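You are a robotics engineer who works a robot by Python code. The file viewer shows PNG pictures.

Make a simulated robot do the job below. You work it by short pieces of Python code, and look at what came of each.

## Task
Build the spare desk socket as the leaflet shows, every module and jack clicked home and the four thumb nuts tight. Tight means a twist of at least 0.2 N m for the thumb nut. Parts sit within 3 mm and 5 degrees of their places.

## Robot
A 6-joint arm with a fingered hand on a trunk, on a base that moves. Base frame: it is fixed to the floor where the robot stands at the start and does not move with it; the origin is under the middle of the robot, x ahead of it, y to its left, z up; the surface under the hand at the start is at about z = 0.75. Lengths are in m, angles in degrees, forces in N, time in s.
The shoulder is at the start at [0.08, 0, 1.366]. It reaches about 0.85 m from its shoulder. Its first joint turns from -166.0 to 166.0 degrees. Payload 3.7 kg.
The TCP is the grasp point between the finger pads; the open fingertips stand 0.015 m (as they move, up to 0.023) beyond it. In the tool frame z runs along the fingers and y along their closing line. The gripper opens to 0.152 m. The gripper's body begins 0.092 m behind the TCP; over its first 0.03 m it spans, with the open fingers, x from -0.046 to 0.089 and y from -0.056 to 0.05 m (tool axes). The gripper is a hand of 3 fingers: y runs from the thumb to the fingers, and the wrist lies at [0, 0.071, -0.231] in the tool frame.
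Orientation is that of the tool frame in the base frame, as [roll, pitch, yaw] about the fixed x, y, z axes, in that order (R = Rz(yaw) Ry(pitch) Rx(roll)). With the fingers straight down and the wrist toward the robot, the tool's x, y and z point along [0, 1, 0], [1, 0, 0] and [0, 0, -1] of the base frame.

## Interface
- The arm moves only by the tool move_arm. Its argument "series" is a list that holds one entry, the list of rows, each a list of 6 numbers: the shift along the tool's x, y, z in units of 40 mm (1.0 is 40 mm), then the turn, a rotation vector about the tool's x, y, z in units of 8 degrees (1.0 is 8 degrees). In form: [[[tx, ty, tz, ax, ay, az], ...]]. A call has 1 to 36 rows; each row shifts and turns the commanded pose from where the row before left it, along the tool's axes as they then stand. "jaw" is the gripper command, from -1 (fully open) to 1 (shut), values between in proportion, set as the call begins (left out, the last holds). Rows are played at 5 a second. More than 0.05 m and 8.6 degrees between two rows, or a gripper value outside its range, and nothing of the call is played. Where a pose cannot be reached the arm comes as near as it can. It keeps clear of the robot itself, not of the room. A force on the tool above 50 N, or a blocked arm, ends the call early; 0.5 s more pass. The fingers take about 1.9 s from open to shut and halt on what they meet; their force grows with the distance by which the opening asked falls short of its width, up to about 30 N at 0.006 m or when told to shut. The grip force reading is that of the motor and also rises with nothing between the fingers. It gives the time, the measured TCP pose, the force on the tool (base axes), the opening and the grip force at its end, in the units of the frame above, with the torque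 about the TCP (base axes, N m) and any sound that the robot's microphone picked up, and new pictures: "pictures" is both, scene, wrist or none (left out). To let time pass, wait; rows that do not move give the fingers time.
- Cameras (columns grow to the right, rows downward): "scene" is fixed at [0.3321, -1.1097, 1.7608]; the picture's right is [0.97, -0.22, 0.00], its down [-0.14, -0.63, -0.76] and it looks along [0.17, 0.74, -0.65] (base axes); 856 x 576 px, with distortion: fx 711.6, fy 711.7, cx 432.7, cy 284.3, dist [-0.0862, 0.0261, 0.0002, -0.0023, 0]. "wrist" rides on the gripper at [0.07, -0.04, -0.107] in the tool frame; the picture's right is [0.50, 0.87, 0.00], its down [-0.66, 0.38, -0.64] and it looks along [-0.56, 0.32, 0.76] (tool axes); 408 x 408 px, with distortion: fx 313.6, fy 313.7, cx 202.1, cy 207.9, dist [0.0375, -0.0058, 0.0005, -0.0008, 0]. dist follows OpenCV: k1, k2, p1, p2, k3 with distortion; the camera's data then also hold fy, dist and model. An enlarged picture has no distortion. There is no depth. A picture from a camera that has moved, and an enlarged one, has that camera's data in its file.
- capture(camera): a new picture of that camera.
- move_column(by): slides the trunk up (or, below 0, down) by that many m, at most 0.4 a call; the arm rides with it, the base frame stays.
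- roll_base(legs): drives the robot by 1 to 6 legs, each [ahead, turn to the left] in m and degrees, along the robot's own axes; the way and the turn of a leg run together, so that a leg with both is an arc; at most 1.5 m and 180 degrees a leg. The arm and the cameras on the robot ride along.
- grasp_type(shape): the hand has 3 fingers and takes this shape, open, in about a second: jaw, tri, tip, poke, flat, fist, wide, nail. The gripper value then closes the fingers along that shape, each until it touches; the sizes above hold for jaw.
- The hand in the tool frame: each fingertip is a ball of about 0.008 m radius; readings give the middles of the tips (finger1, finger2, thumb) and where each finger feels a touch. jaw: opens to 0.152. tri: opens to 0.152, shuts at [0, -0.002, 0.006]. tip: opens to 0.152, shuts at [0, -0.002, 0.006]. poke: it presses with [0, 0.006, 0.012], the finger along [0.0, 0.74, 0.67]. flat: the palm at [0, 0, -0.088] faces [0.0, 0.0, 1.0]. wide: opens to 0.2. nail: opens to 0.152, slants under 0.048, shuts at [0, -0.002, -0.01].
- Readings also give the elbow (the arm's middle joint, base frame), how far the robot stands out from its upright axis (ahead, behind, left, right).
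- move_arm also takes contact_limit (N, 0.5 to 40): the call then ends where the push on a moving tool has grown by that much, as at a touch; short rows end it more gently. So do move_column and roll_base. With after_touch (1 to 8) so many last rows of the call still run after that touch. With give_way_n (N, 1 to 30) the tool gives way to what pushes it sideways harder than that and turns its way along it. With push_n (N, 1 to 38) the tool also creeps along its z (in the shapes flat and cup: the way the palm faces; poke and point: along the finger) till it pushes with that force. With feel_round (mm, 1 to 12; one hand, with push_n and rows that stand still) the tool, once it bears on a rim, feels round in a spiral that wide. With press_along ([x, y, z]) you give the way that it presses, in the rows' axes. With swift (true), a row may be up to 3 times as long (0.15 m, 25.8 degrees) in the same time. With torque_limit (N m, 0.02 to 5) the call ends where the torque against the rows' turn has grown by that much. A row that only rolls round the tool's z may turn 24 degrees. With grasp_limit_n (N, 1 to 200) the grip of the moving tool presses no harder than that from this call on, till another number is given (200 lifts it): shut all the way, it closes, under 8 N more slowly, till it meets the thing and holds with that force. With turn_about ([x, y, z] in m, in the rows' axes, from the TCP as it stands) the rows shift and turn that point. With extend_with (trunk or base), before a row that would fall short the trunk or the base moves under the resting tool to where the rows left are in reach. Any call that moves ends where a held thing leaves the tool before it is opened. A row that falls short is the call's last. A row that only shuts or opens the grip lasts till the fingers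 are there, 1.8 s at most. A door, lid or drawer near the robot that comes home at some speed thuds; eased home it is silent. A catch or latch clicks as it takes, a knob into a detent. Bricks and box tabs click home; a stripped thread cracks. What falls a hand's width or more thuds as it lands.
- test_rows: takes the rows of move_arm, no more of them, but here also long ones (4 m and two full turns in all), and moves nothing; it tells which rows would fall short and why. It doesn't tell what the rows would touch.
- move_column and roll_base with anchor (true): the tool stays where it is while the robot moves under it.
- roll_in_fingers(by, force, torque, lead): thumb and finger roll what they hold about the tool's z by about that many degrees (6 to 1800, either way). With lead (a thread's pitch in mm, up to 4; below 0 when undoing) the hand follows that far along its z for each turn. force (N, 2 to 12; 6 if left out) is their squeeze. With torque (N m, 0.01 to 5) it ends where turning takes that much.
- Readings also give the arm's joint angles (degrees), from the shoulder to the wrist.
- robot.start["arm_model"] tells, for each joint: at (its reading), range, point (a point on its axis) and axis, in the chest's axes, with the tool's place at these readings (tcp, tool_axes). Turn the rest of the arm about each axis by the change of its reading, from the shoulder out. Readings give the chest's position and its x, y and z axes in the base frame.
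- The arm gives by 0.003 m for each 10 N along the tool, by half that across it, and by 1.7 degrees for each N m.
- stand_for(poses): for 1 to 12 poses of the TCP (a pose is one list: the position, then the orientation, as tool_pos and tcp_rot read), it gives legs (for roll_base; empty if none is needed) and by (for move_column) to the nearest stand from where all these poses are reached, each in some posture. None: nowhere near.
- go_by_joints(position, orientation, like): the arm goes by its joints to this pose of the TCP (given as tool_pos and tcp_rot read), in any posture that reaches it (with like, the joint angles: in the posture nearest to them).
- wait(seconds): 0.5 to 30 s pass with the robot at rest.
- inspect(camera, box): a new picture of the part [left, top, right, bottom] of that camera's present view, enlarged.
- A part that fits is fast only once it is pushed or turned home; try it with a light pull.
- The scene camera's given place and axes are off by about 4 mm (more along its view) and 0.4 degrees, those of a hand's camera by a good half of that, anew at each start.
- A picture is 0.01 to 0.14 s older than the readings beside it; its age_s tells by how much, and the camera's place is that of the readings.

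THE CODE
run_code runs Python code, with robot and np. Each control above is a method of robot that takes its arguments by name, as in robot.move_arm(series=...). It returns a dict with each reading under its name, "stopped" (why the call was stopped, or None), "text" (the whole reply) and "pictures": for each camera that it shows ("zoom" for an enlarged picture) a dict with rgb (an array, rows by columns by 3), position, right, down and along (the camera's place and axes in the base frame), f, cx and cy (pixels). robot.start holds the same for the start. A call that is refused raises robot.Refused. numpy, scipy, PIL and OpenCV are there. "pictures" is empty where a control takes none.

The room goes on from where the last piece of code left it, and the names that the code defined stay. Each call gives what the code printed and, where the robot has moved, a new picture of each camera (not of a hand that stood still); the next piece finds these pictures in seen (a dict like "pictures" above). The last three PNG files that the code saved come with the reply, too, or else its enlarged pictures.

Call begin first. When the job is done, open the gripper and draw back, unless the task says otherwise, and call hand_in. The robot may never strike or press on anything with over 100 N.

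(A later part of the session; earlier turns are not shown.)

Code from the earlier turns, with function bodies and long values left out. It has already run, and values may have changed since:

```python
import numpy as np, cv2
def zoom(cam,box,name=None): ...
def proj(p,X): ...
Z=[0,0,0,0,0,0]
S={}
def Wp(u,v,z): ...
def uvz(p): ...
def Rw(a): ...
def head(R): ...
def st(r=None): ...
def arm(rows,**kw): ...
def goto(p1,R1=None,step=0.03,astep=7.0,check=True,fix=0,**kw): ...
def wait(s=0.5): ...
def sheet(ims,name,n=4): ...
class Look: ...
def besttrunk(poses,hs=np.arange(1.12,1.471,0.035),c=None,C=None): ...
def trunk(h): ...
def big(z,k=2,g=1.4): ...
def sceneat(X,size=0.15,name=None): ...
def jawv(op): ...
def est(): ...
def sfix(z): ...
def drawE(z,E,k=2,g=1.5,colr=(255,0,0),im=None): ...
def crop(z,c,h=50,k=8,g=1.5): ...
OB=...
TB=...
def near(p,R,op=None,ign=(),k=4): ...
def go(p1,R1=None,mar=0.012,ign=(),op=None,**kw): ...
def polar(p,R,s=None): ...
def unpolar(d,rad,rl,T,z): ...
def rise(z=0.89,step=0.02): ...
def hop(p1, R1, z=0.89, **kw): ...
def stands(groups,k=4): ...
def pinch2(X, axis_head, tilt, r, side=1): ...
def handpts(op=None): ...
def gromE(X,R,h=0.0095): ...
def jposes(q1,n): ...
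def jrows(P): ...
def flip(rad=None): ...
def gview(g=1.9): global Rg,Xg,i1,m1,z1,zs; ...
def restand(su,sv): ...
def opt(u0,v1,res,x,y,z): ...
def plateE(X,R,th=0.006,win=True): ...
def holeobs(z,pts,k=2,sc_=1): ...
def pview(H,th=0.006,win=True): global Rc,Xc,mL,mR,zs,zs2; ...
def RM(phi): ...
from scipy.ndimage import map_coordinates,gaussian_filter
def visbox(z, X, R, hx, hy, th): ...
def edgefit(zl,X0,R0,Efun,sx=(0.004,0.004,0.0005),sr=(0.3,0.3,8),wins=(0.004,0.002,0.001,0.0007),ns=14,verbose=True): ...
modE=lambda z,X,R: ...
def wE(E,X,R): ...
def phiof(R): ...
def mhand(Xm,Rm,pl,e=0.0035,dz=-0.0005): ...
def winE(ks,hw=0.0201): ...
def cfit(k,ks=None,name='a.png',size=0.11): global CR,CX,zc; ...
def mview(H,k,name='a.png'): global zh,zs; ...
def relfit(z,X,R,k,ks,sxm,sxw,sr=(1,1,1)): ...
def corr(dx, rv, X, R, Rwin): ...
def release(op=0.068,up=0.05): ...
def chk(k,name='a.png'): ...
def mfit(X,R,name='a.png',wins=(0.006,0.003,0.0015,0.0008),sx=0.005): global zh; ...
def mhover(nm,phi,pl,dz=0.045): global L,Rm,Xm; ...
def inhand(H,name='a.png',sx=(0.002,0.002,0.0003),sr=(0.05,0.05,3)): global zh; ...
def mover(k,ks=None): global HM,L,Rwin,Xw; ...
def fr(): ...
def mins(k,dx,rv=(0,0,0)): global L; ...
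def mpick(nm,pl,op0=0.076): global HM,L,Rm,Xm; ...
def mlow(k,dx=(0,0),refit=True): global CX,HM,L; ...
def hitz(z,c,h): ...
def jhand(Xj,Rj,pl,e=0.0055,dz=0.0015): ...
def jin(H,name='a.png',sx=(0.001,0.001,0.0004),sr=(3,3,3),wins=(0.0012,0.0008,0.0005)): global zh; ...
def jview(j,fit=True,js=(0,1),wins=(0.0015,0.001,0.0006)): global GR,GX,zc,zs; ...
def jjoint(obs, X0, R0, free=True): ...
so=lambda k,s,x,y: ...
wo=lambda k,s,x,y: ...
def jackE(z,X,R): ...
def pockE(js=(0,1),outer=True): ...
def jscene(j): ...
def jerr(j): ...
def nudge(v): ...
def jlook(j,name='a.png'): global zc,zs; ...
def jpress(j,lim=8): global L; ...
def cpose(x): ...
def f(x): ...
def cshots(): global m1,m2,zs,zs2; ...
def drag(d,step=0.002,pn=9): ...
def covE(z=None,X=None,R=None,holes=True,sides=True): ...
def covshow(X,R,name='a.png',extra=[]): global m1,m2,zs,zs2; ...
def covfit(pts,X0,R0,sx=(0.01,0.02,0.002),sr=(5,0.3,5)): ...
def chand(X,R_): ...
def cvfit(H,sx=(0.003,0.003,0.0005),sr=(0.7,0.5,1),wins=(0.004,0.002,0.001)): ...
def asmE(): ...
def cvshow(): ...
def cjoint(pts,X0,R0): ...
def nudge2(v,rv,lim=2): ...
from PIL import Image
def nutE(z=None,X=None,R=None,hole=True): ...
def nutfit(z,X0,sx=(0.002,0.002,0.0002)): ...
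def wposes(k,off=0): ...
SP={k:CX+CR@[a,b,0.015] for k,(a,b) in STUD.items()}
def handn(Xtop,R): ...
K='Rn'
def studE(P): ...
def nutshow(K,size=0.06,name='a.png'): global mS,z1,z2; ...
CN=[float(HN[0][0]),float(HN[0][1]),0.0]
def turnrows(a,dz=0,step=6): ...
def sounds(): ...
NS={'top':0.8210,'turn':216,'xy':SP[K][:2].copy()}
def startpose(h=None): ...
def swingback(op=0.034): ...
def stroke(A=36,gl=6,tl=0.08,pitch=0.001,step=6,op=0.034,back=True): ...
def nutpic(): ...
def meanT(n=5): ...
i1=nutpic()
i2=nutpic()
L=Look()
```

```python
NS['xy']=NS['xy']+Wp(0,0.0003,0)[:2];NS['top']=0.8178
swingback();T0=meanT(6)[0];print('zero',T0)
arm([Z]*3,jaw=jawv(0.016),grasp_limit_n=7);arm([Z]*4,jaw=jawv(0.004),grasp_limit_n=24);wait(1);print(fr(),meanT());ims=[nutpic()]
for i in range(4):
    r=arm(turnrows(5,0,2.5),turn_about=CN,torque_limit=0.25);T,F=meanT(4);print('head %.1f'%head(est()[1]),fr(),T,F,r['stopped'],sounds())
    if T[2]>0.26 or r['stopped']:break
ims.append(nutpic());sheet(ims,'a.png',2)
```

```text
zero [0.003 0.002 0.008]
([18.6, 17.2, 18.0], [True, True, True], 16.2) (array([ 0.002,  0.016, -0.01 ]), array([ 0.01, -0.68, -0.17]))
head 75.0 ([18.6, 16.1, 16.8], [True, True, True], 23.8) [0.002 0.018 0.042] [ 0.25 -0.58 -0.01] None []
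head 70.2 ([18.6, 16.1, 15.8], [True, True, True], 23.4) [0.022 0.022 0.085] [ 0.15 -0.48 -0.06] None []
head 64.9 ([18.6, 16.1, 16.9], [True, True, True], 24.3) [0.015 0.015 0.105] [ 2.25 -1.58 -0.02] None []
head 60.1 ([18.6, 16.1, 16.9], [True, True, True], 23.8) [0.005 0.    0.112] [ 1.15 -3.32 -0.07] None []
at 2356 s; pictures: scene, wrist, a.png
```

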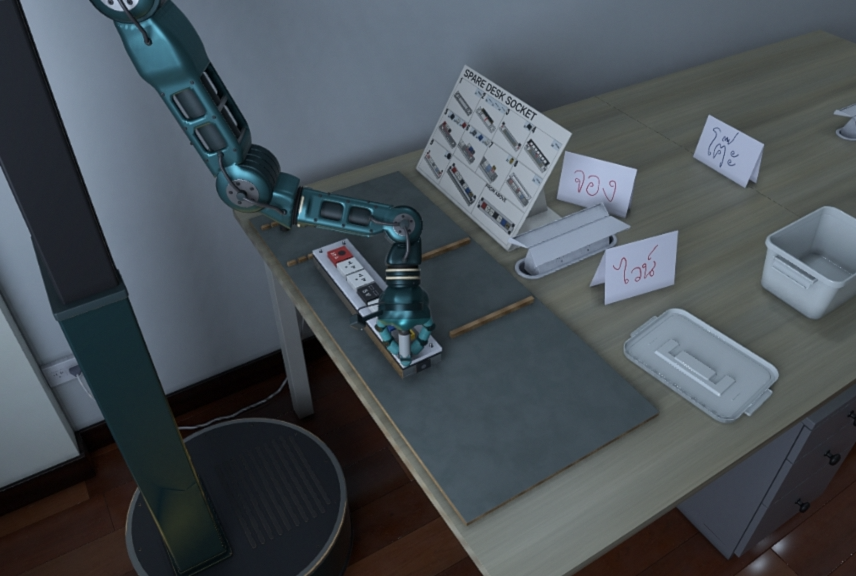

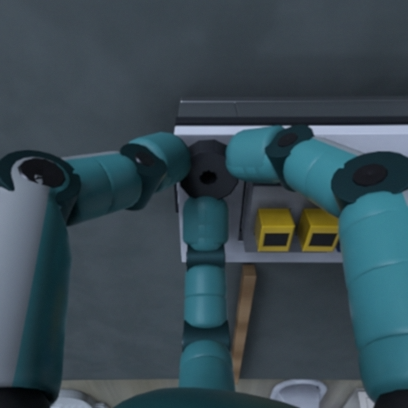

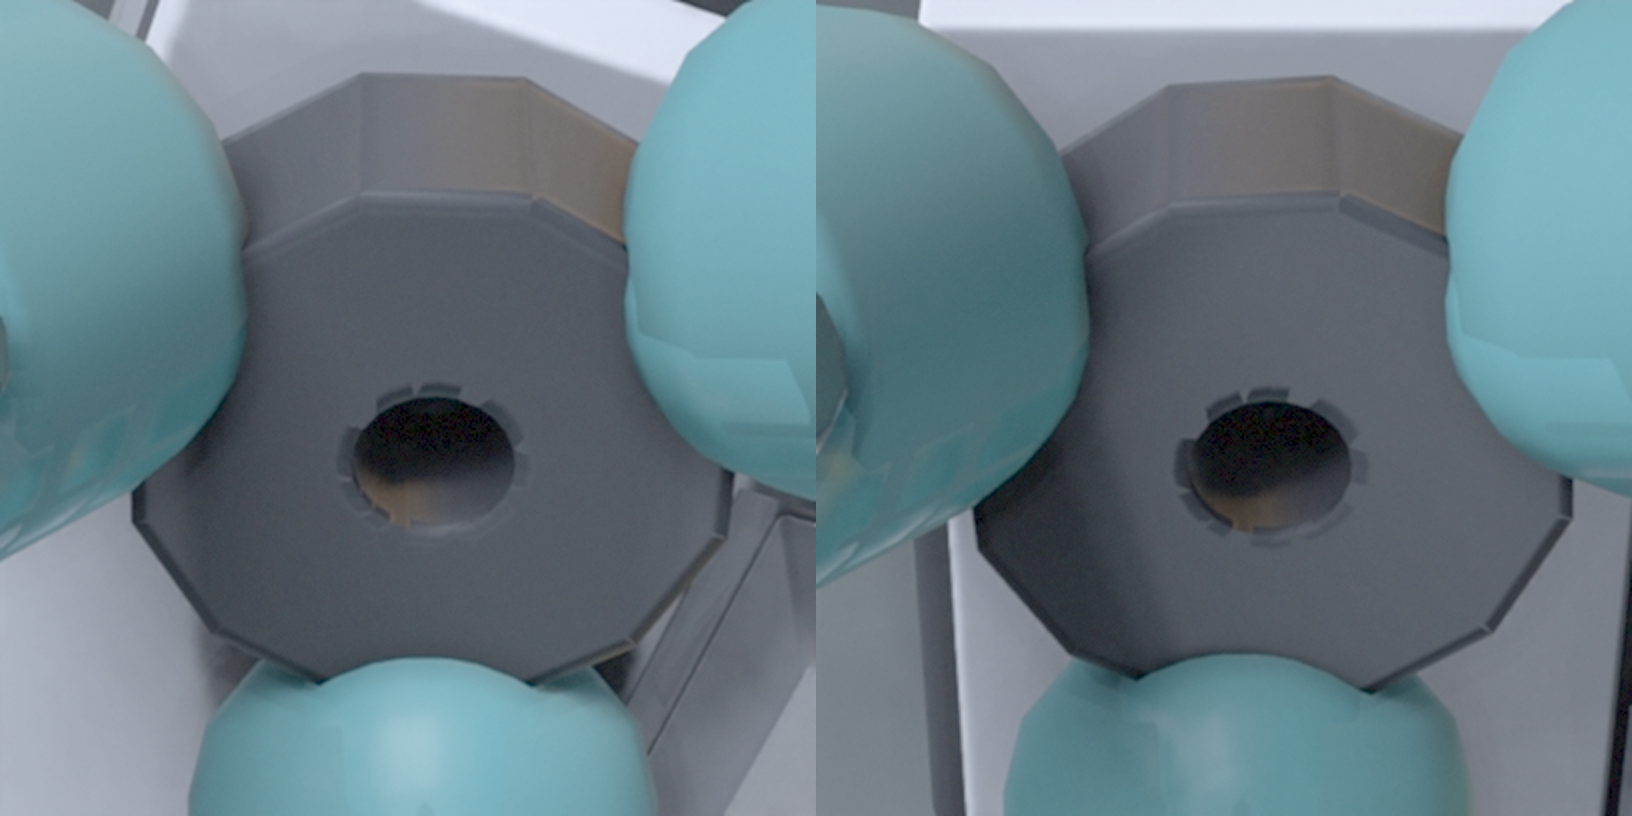

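```python
def tsteps(n,a=5,goal=0.27):
    ims=[nutpic()]
    for i in range(n):
        r=arm(turnrows(a,0,2.5),turn_about=CN,torque_limit=0.25);s_=sounds();T,F=meanT(4);print('head %.1f'%head(est()[1]),fr(),T,F,r['stopped'],s_)
        if T[2]>goal or r['stopped'] or s_:break
    ims.append(nutpic());return T[2],ims
T,ims=tsteps(3)
def firm(gl=28):
    swingback();arm([Z]*3,jaw=jawv(0.016),grasp_limit_n=7);arm([Z]*4,jaw=jawv(0.002),grasp_limit_n=gl);wait(1.5);print('grip',fr(),meanT(2))
firm();T,ims2=tsteps(7)
sheet(ims+ims2,'a.png',2)
```

```text
head 55.0 ([18.6, 16.7, 16.9], [True, True, True], 24.4) [ 0.023 -0.002  0.135] [ 2.41 -1.54 -0.2 ] None []
head 50.1 ([18.6, 16.7, 16.9], [True, True, True], 24.1) [-0.003  0.005  0.14 ] [ 1.36 -3.16  0.06] None []
head 44.9 ([18.6, 16.6, 16.9], [True, True, True], 24.3) [ 0.01  -0.005  0.153] [ 0.73 -3.59  0.08] None []
grip ([17.6, 16.0, 18.2], [True, True, True], 28.0) (array([0.  , 0.01, 0.05]), array([ 1.98, -0.97, -0.24]))
head 75.3 ([17.6, 16.1, 18.2], [True, True, True], 27.9) [-0.018  0.018  0.12 ] [ 2.46 -2.47 -0.05] None []
head 70.1 ([17.1, 17.7, 18.2], [True, True, True], 27.7) [-0.028  0.005  0.145] [ 1.59 -3.5  -0.08] None []
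head 65.4 ([17.1, 17.7, 18.2], [True, True, True], 28.4) [ 0.005 -0.022  0.148] [ 1.2  -4.23  0.01] None []
head 60.2 ([17.1, 17.7, 18.2], [True, True, True], 28.3) [-0.03   0.     0.158] [ 1.46 -3.5   0.22] None []
head 55.0 ([17.1, 17.7, 18.2], [True, True, True], 28.1) [-0.038 -0.02   0.18 ] [ 1.26 -4.26 -0.06] None []
head 50.4 ([17.1, 17.7, 18.2], [True, True, True], 28.3) [-0.018  0.008  0.185] [-0.65 -2.98  0.07] None []
head 45.4 ([17.1, 17.7, 18.2], [True, True, True], 27.7) [ 0.01  -0.01   0.202] [-0.93 -3.7  -0.04] None []
at 2393 s; pictures: scene, wrist, a.png
```

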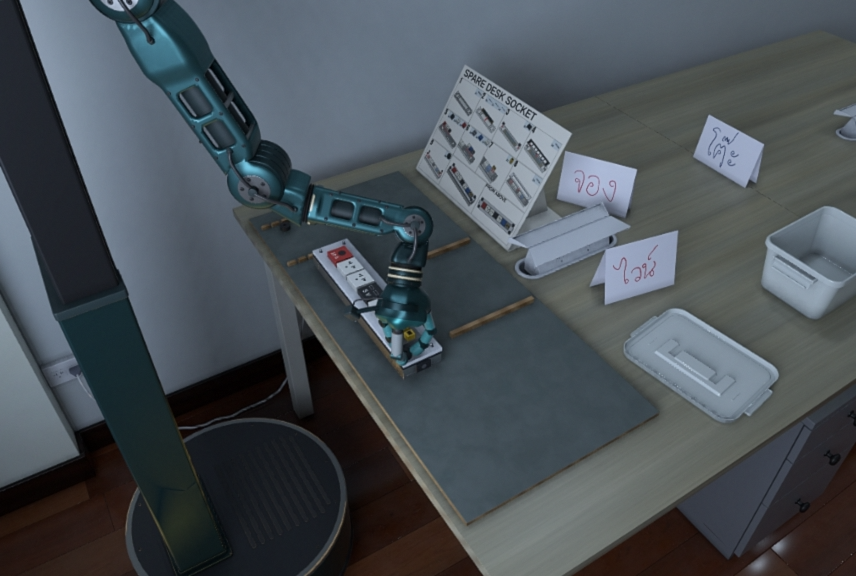

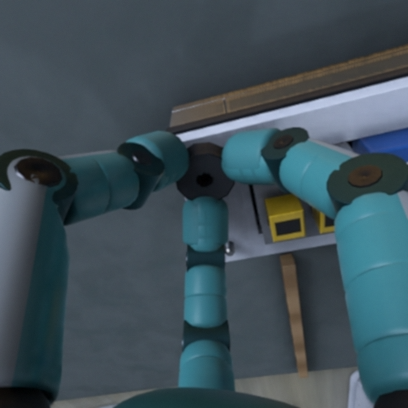

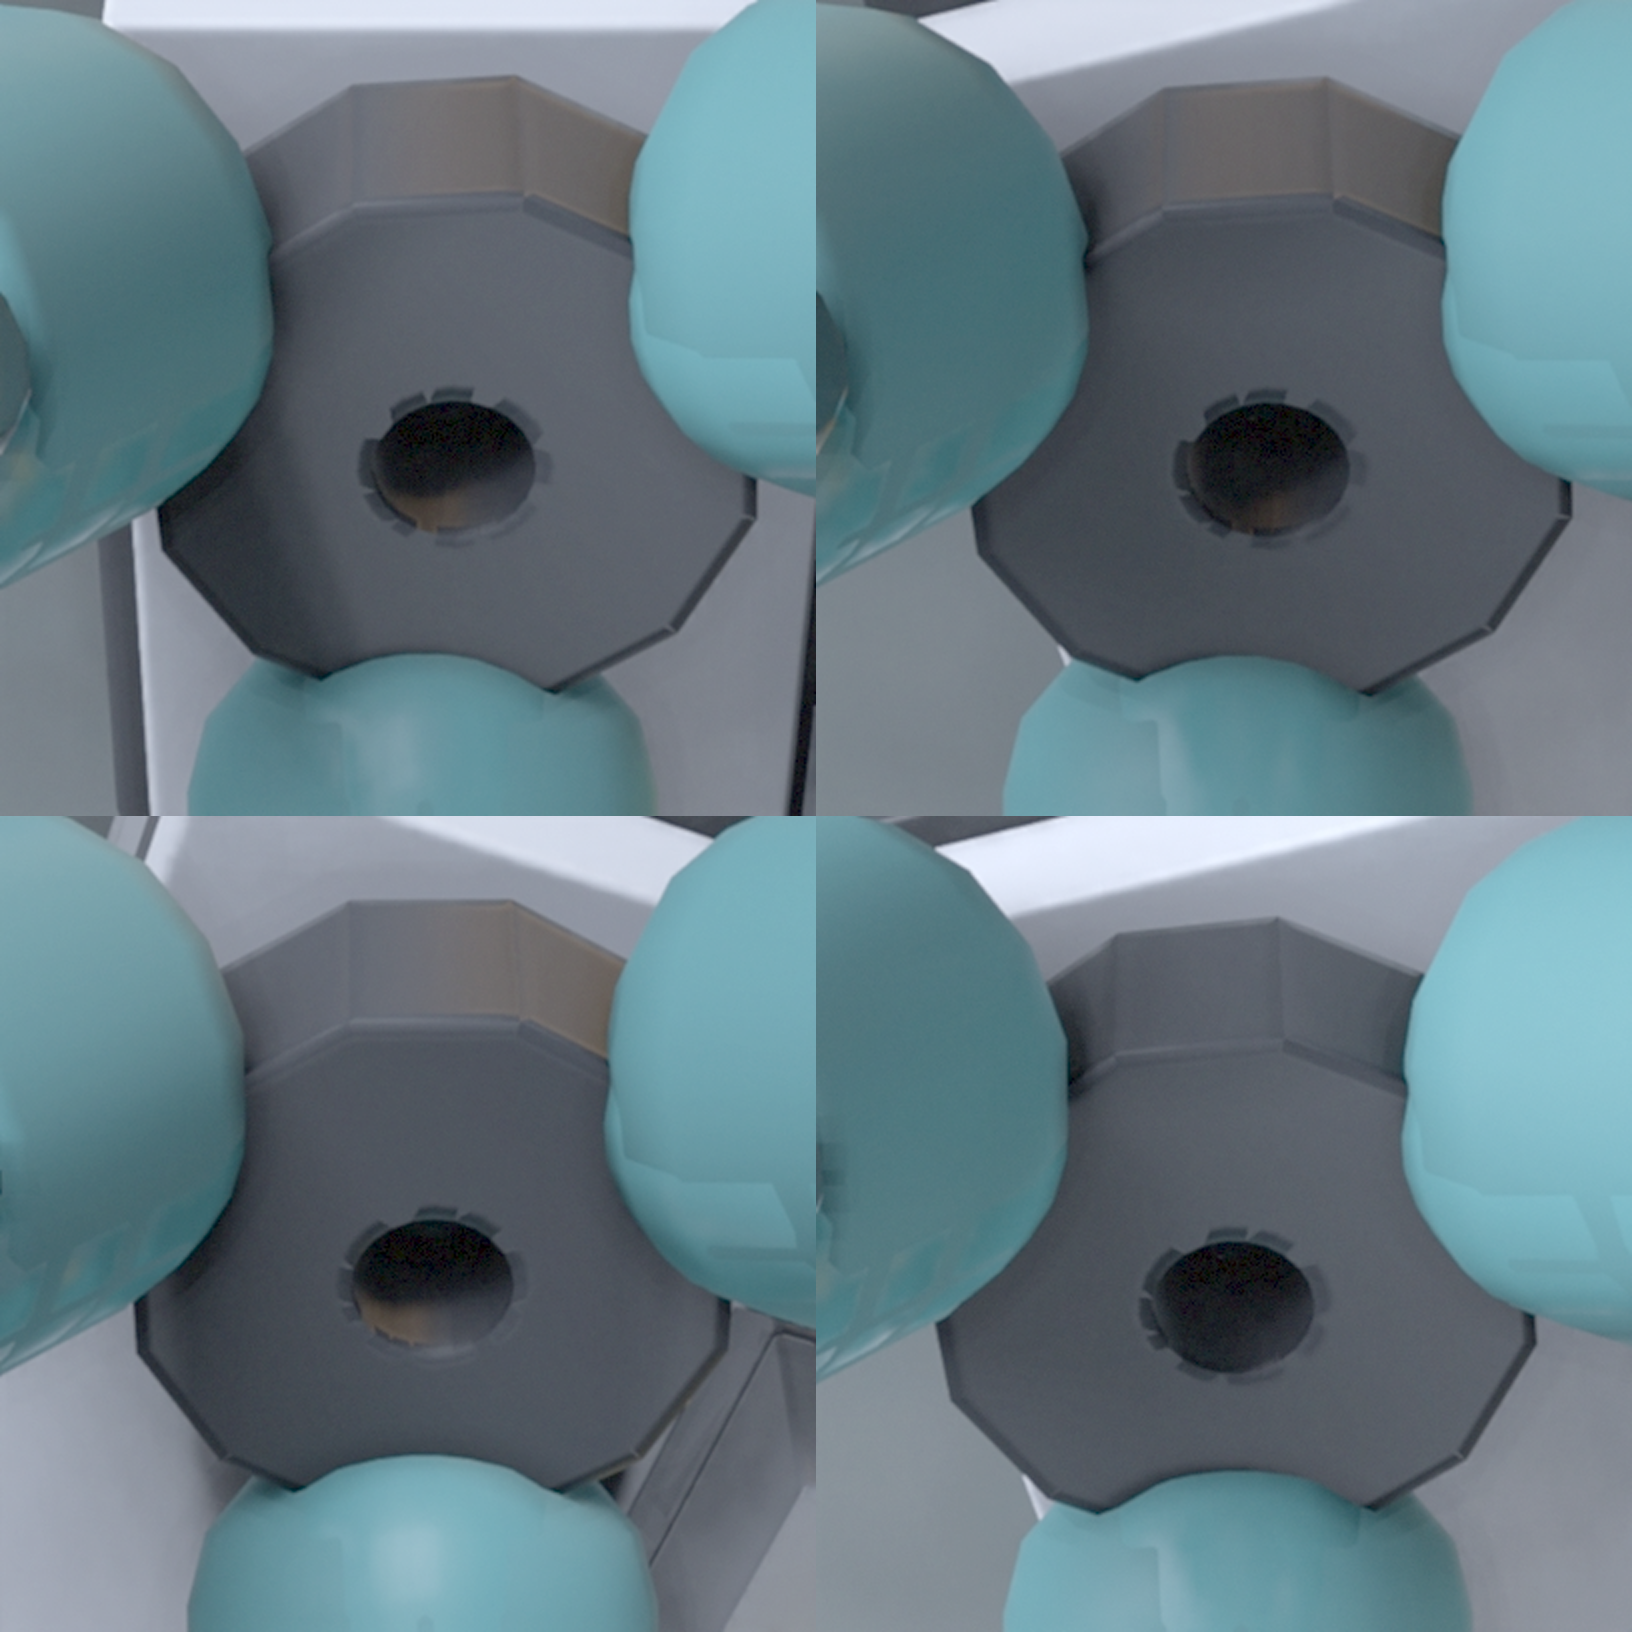

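```python
def recentre(show=None):
    global L
    L=Look();X0=np.r_[NS['xy'],NS['top']];z=L.at(X0,0.05);X,R=nutfit(z,X0)
    d=X-X0;print('  nut moved',np.round(uvz(d)*1000,1),'hand off',np.round(uvz(L.p+L.R@np.array(CN)-X)*1000,1))
    if show:Image.fromarray(drawE(z,wE(nutE(),X,R),2,1.8)).save(show)
    if np.linalg.norm(d)<0.003:NS['xy']=X[:2]
    return X
swingback();recentre('b.png')
firm(30);T,ims=tsteps(7,goal=0.285)
if T<0.275:
    firm(30);T,ims2=tsteps(7,goal=0.285);ims+=ims2
sheet(ims,'a.png',2)
```

```text
nut moved [-0.2  1.2 -0. ] hand off [1.5 0.3 2.4]
grip ([18.4, 15.0, 17.7], [True, True, True], 29.9) (array([ 0.005, -0.005, -0.085]), array([-2.37,  0.05, -0.02]))
head 75.3 ([18.4, 15.0, 17.7], [True, True, True], 30.0) [-0.005 -0.     0.138] [-0.39 -0.61  0.11] None []
head 70.2 ([18.4, 15.0, 17.7], [True, True, True], 30.0) [ 0.002 -0.017  0.17 ] [-1.   -0.17 -0.12] None []
head 65.4 ([18.4, 15.0, 17.7], [True, True, True], 29.8) [-0.002 -0.02   0.215] [-0.35 -0.42  0.14] None []
head 60.4 ([18.4, 15.0, 17.7], [True, True, True], 30.4) [-0.015 -0.022  0.198] [-0.46 -0.91 -0.64] None []
head 55.5 ([18.4, 15.0, 17.7], [True, True, True], 29.9) [ 0.032 -0.008  0.217] [-0.08 -0.74 -0.15] None []
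head 50.6 ([18.4, 15.0, 17.7], [True, True, True], 30.1) [ 0.038 -0.03   0.252] [-1.23  2.2   0.1 ] None []
head 45.5 ([18.4, 15.0, 17.7], [True, True, True], 30.0) [ 0.04  -0.03   0.242] [-2.22  0.61  0.01] None []
grip ([18.0, 14.9, 16.9], [True, True, True], 20.4) (array([-0.005,  0.005, -0.005]), array([2.31, 0.24, 0.14]))
head 75.4 ([18.0, 14.9, 17.2], [True, True, True], 29.8) [0.03  0.022 0.227] [ 3.33 -0.6   0.12] None []
head 70.6 ([18.0, 14.9, 17.7], [True, True, True], 30.2) [-0.015  0.01   0.298] [ 4.02 -0.11  0.16] None []
at 2438 s; pictures: scene, wrist, b.png, a.png
```

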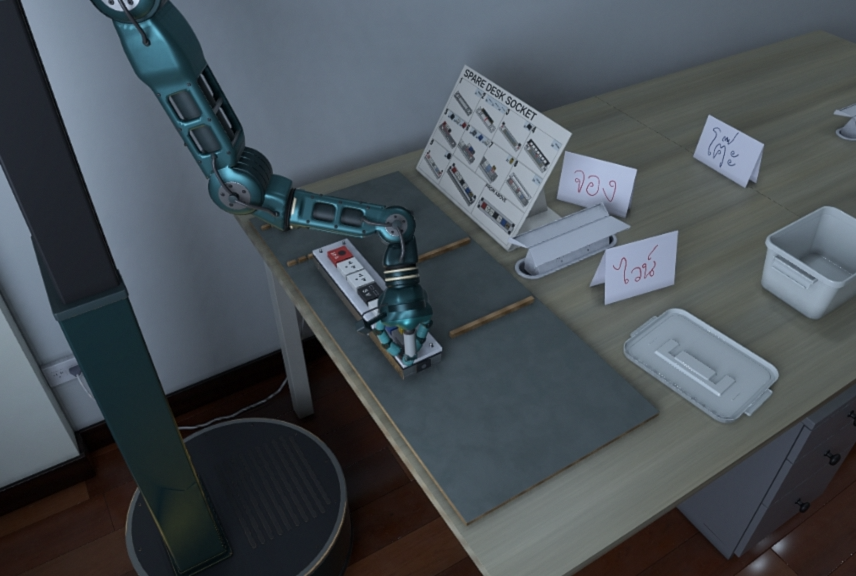

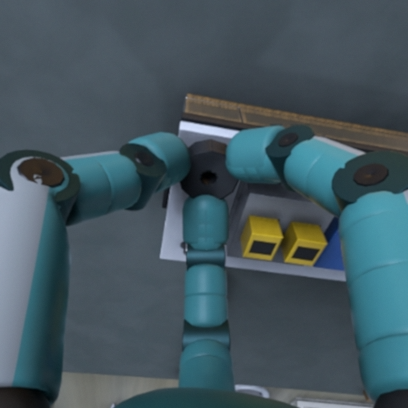

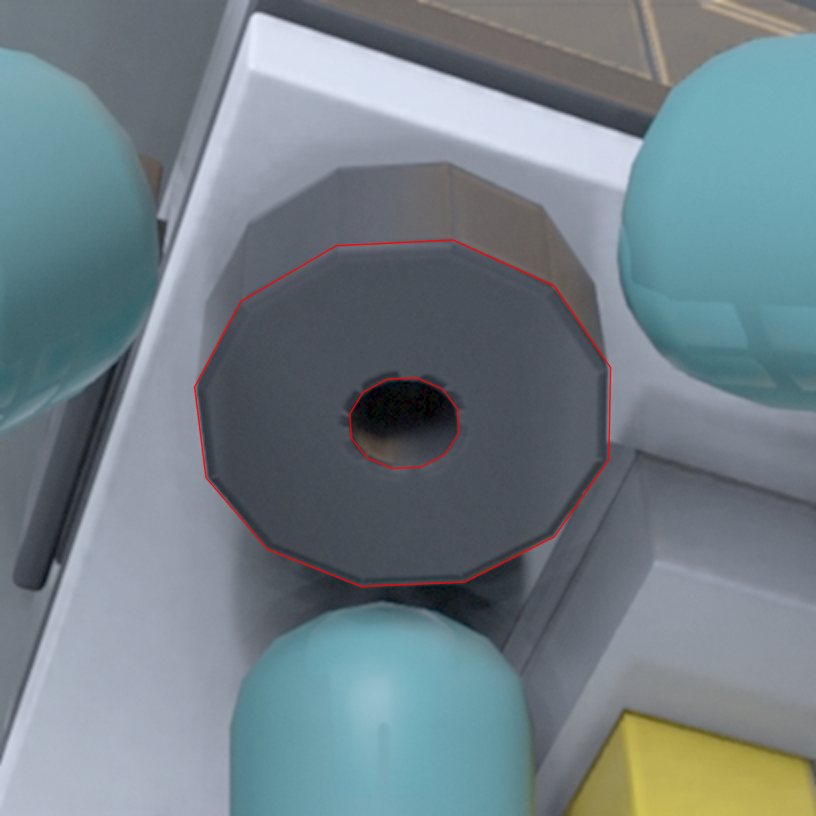

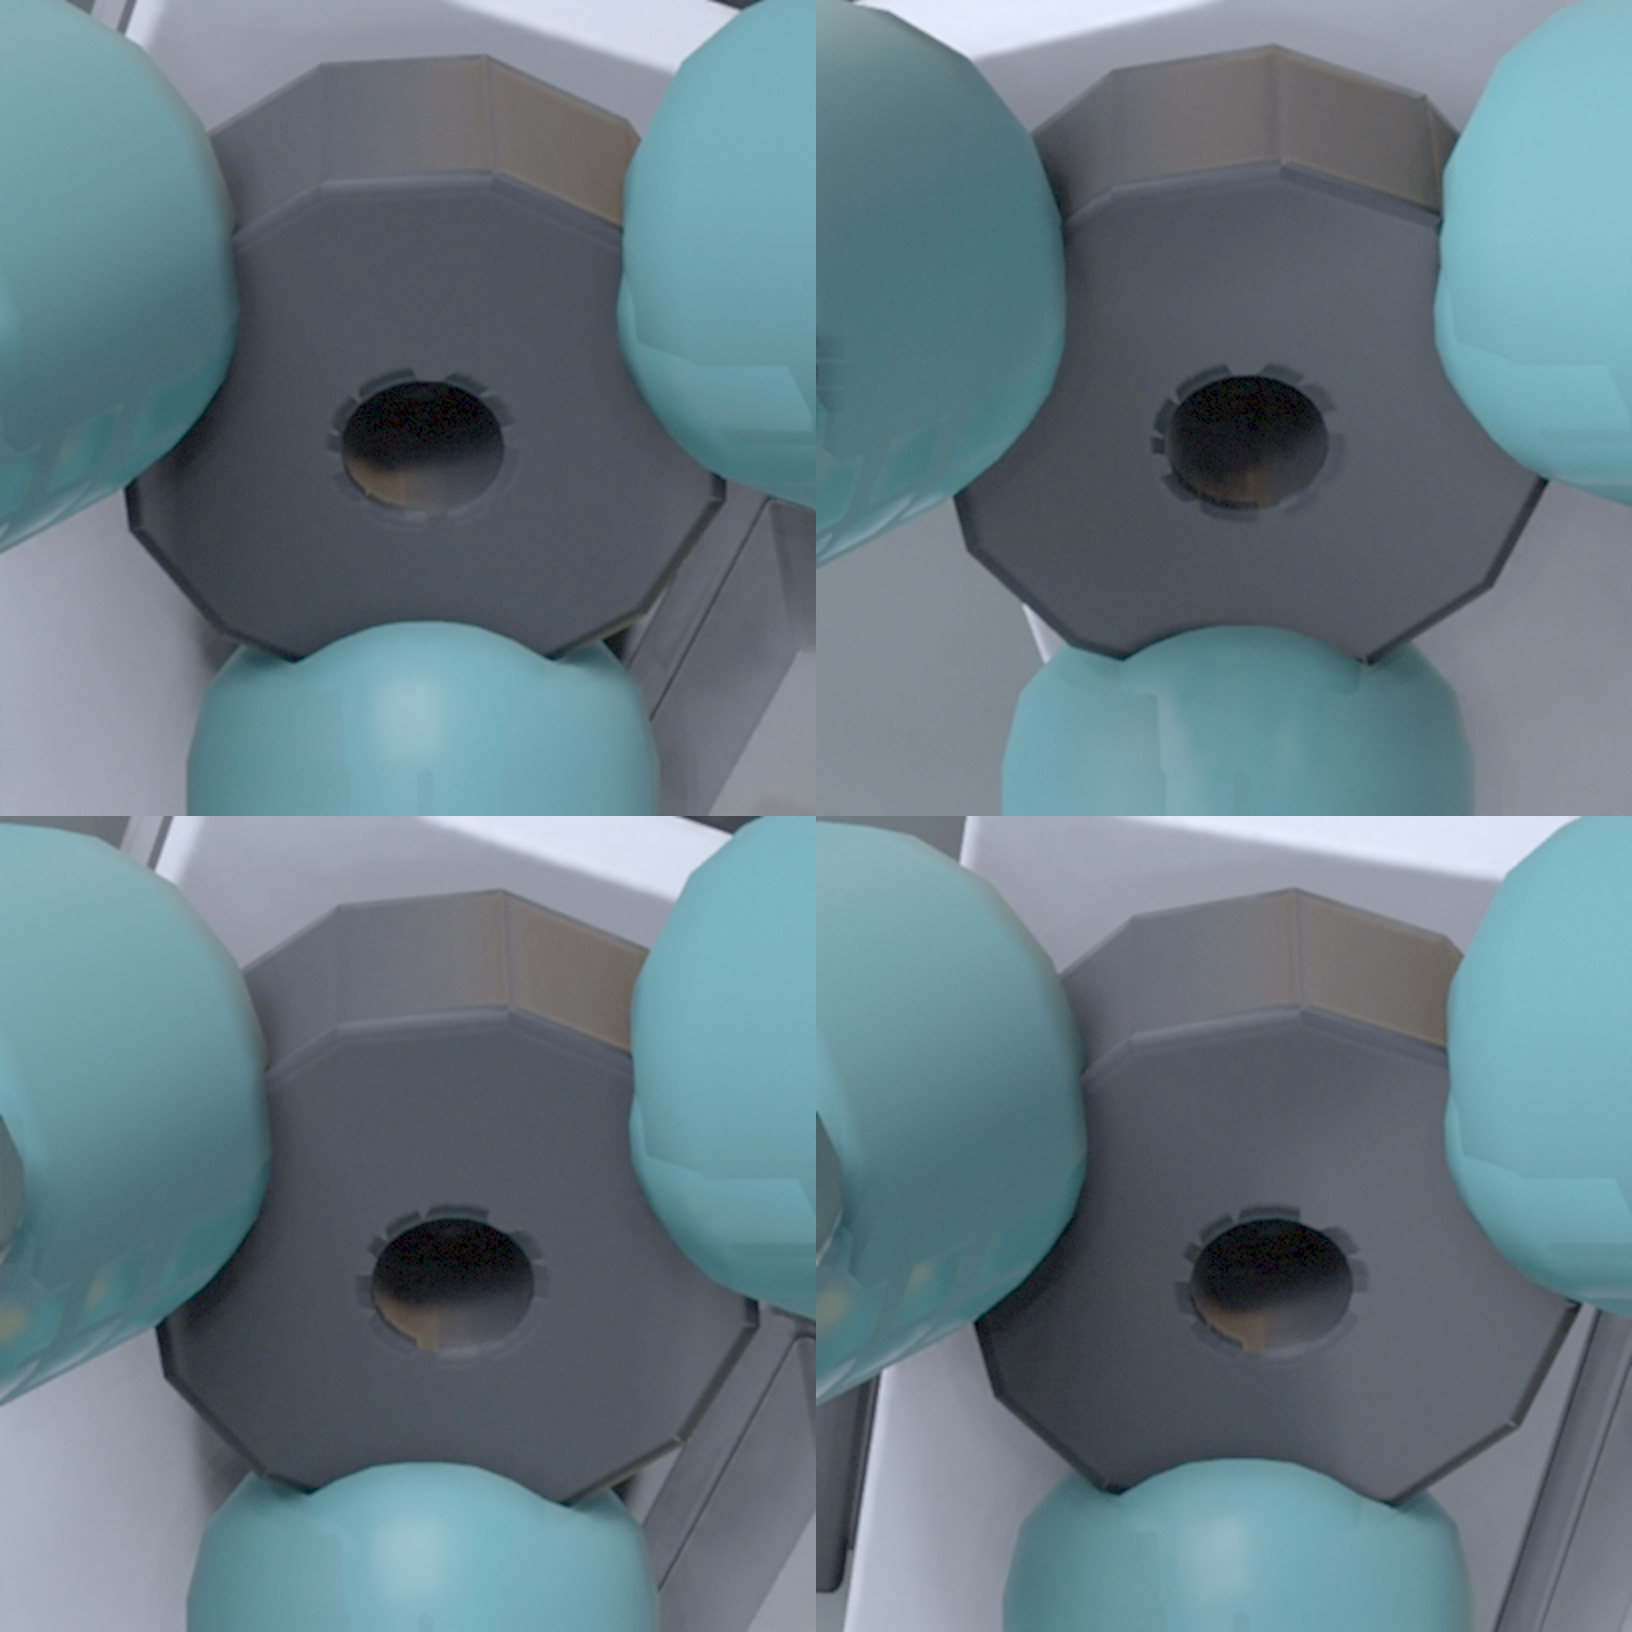

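```python
T,ims=tsteps(2,a=4,goal=0.32)
arm([Z]*4,jaw=jawv(0.036));print(fr(),sounds())
p,R=est();r=goto(p+[0,0,0.03],R,step=0.006,check=False,contact_limit=3);assert not r['stopped']
go(p+[0,0,0.07],R)
TB['nRn']=(0.186,-0.028,0,0.013,0.013,0.818)
z2=sfix(sceneat(SP['Rn'],0.05));L=Look();z1=L.at(SP['Rn']+Wp(0,0.02,0),0.12)
sheet(ims+[big(z1,2,1.5),crop(z2,proj(z2,SP['Rn']),204,2,1.6)[0]],'a.png',2)
```

```text
head 66.7 ([18.0, 14.9, 16.2], [True, True, True], 30.1) [ 0.027 -0.017  0.295] [ 3.17 -0.44  0.07] None []
head 62.9 ([18.0, 16.2, 16.2], [True, True, True], 29.9) [-0.003 -0.028  0.298] [ 2.88 -1.26 -0.07] None []
([25.9, 25.6, 25.9], [False, False, False], 0.0) []
at 2448 s; pictures: scene, wrist, a.png
```

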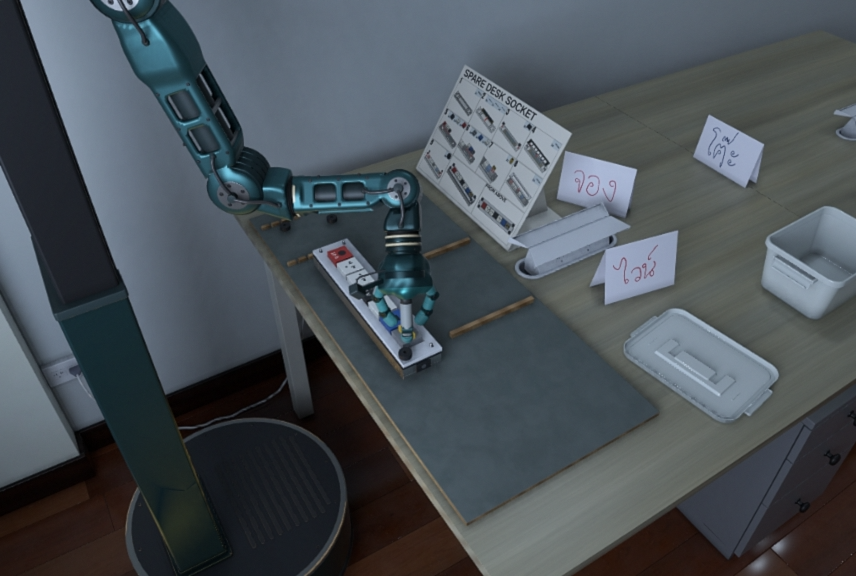

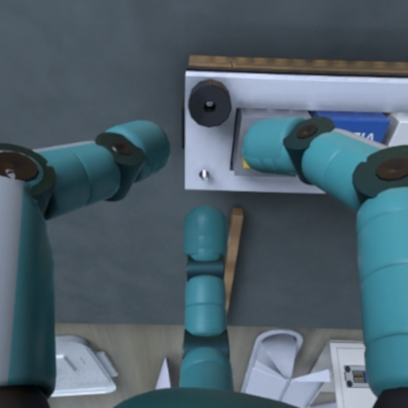

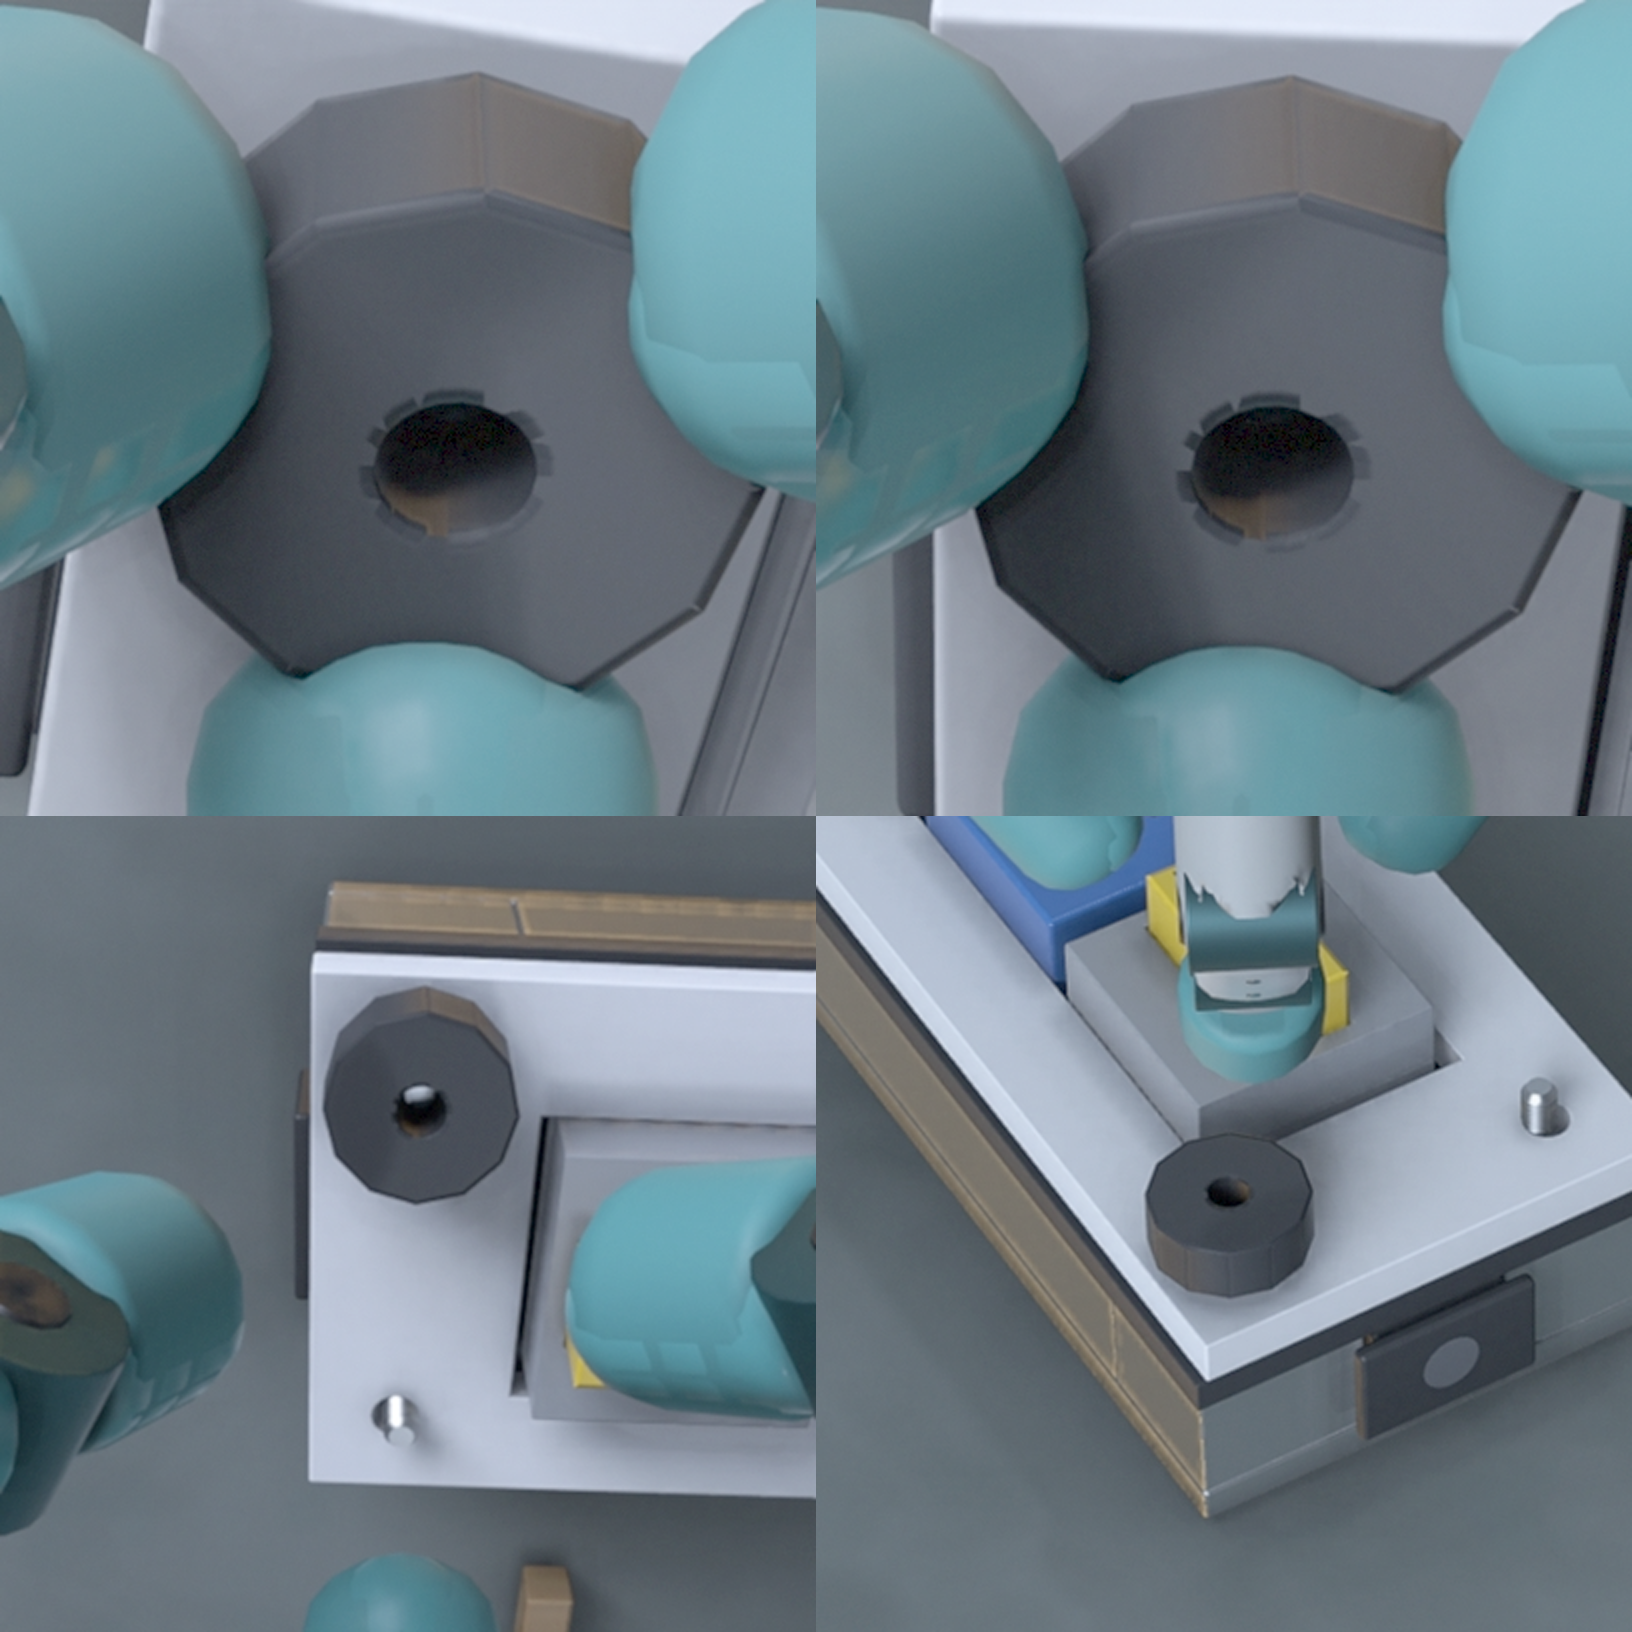

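```python
def nutplan(nm):
    X=Wp(OB[nm][0],OB[nm][1],0.7755);rad=polar(X,Rw(0))[1];out=[]
    for rl in range(100,166,10):
        R=Rw(rad+rl);out.append((round(rad+rl),near(X+[0,0,0.0025],R,0.044,(nm,'table','mat'),1)[0],besttrunk([(X,R),(X+[0,0,0.09],R)],hs=np.arange(1.30,1.471,0.034))))
    for o in out:print(o[0],o[1],round(o[2][0],3),o[2][1])
def nutlook(nm,hd):
    global L,XN,z1,z2
    X=Wp(OB[nm][0],OB[nm][1],0.7755);R=Rw(hd)
    hop(X,R,z=0.89);arm([Z]*2,jaw=jawv(0.044));go(X+[0,0,0.055],R);L=Look();z1=L.at(X,0.08)
    im=gaussian_filter(z1['rgb'].astype(float).mean(2),3);c=proj(z1,X);yy,xx=np.mgrid[:408,:408]
    im[np.hypot(xx-c[0],yy-c[1])>70]=255;j,i=np.unravel_index(np.argmin(im),im.shape)
    X0=hitz(z1,(i,j+3),0.7755);z1=L.at(X0,0.06);XN,Rn_=nutfit(z1,X0);XN,Rn_=nutfit(z1,XN)
    z2=sfix(sceneat(XN,0.05));x0,y0,k=crop(z2,proj(z2,XN),102,4)[1];im=np.pad(drawE(z2,wE(nutE(),XN,Rn_),4,1.8),((800,800),(800,800),(0,0)))[y0*4+800:y0*4+1616,x0*4+800:x0*4+1616]
    sheet([drawE(z1,wE(nutE(),XN,Rn_),2,1.8),im],'a.png',2);print(nm,np.round(uvz(XN),4));OB[nm]=(*uvz(XN)[:2],0,0.012,0.012,0.7755)
for nm in('nut2','nut1','nut3'):print(nm);nutplan(nm)
```

```text
nut2
136 ('nut1', 55.4) 1.402 [5.0, 10.0, 15.0, 21.0, -1.0, -1.0]
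146 ('rack1', 52.9) 1.402 [10.0, 15.0, 21.0, 26.0, 15.0, -1.0]
156 ('rack1', 47.2) 1.402 [15.0, 20.0, 26.0, 32.0, 23.0, -1.0]
166 ('rack1', 41.9) 1.402 [20.0, 25.0, 31.0, 37.0, 28.0, -1.0]
176 ('rack1', 37.5) 1.402 [24.0, 30.0, 36.0, 40.0, 32.0, 9.0]
186 ('rack1', 34.5) 1.436 [21.0, 24.0, 27.0, 30.0, 33.0, 15.0]
196 ('rack1', 33.4) 1.436 [12.0, 14.0, 16.0, 18.0, 20.0, 17.0]
nut1
150 ('rack1', -7.3) 1.436 [0.0, 5.0, 10.0, 16.0, 21.0, 21.0]
160 ('rack1', -7.3) 1.47 [5.0, 11.0, 16.0, 21.0, 27.0, 27.0]
170 ('rack1', -7.3) 1.436 [10.0, 16.0, 21.0, 27.0, 33.0, 32.0]
180 ('rack1', -7.3) 1.436 [15.0, 21.0, 27.0, 33.0, 39.0, 35.0]
190 ('rack1', -6.8) 1.436 [19.0, 26.0, 32.0, 38.0, 43.0, 36.0]
200 ('rack1', -3.8) 1.47 [20.0, 23.0, 26.0, 29.0, 32.0, 35.0]
210 ('rack1', 0.3) 1.47 [11.0, 13.0, 15.0, 17.0, 20.0, 23.0]
nut3
119 ('leaflet', 77.0) 1.3 [-1, -1, -1, -1, -1, -1]
129 ('leaflet', 77.0) 1.3 [-1, -1, -1, -1, -1, -1]
139 ('leaflet', 75.2) 1.3 [17.0, -1.0, -1.0, -1.0, -1.0, -1.0]
149 ('leaflet', 69.7) 1.3 [25.0, 0.0, -1.0, -1.0, -1.0, -1.0]
159 ('leaflet', 65.6) 1.3 [31.0, 17.0, -1.0, -1.0, -1.0, -1.0]
169 ('leaflet', 63.0) 1.3 [26.0, 23.0, -1.0, -1.0, -1.0, -1.0]
179 ('leaflet', 62.0) 1.334 [15.0, 17.0, 0.0, -1.0, -1.0, -1.0]
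at 2448 s; pictures: none, as the robot has not moved
```

```python
rise(0.90);trunk(1.43)
nutlook('nut2',172);st()
```

```text
nut2 [-0.1622  0.4753  0.7755]
t 2458.4 uvz [-0.1606  0.4731  0.8309] head 172.0 tilt 0.1 F [0.01, 0.45, -0.23] T [0.02, 0.0, 0.0] open 0.0443 gf 0.1 q [-43.5, 16.8, 0.0, 69.0, -34.3, -62.9, -118.6] ch 1.433
at 2458 s; pictures: scene, wrist, a.png
```

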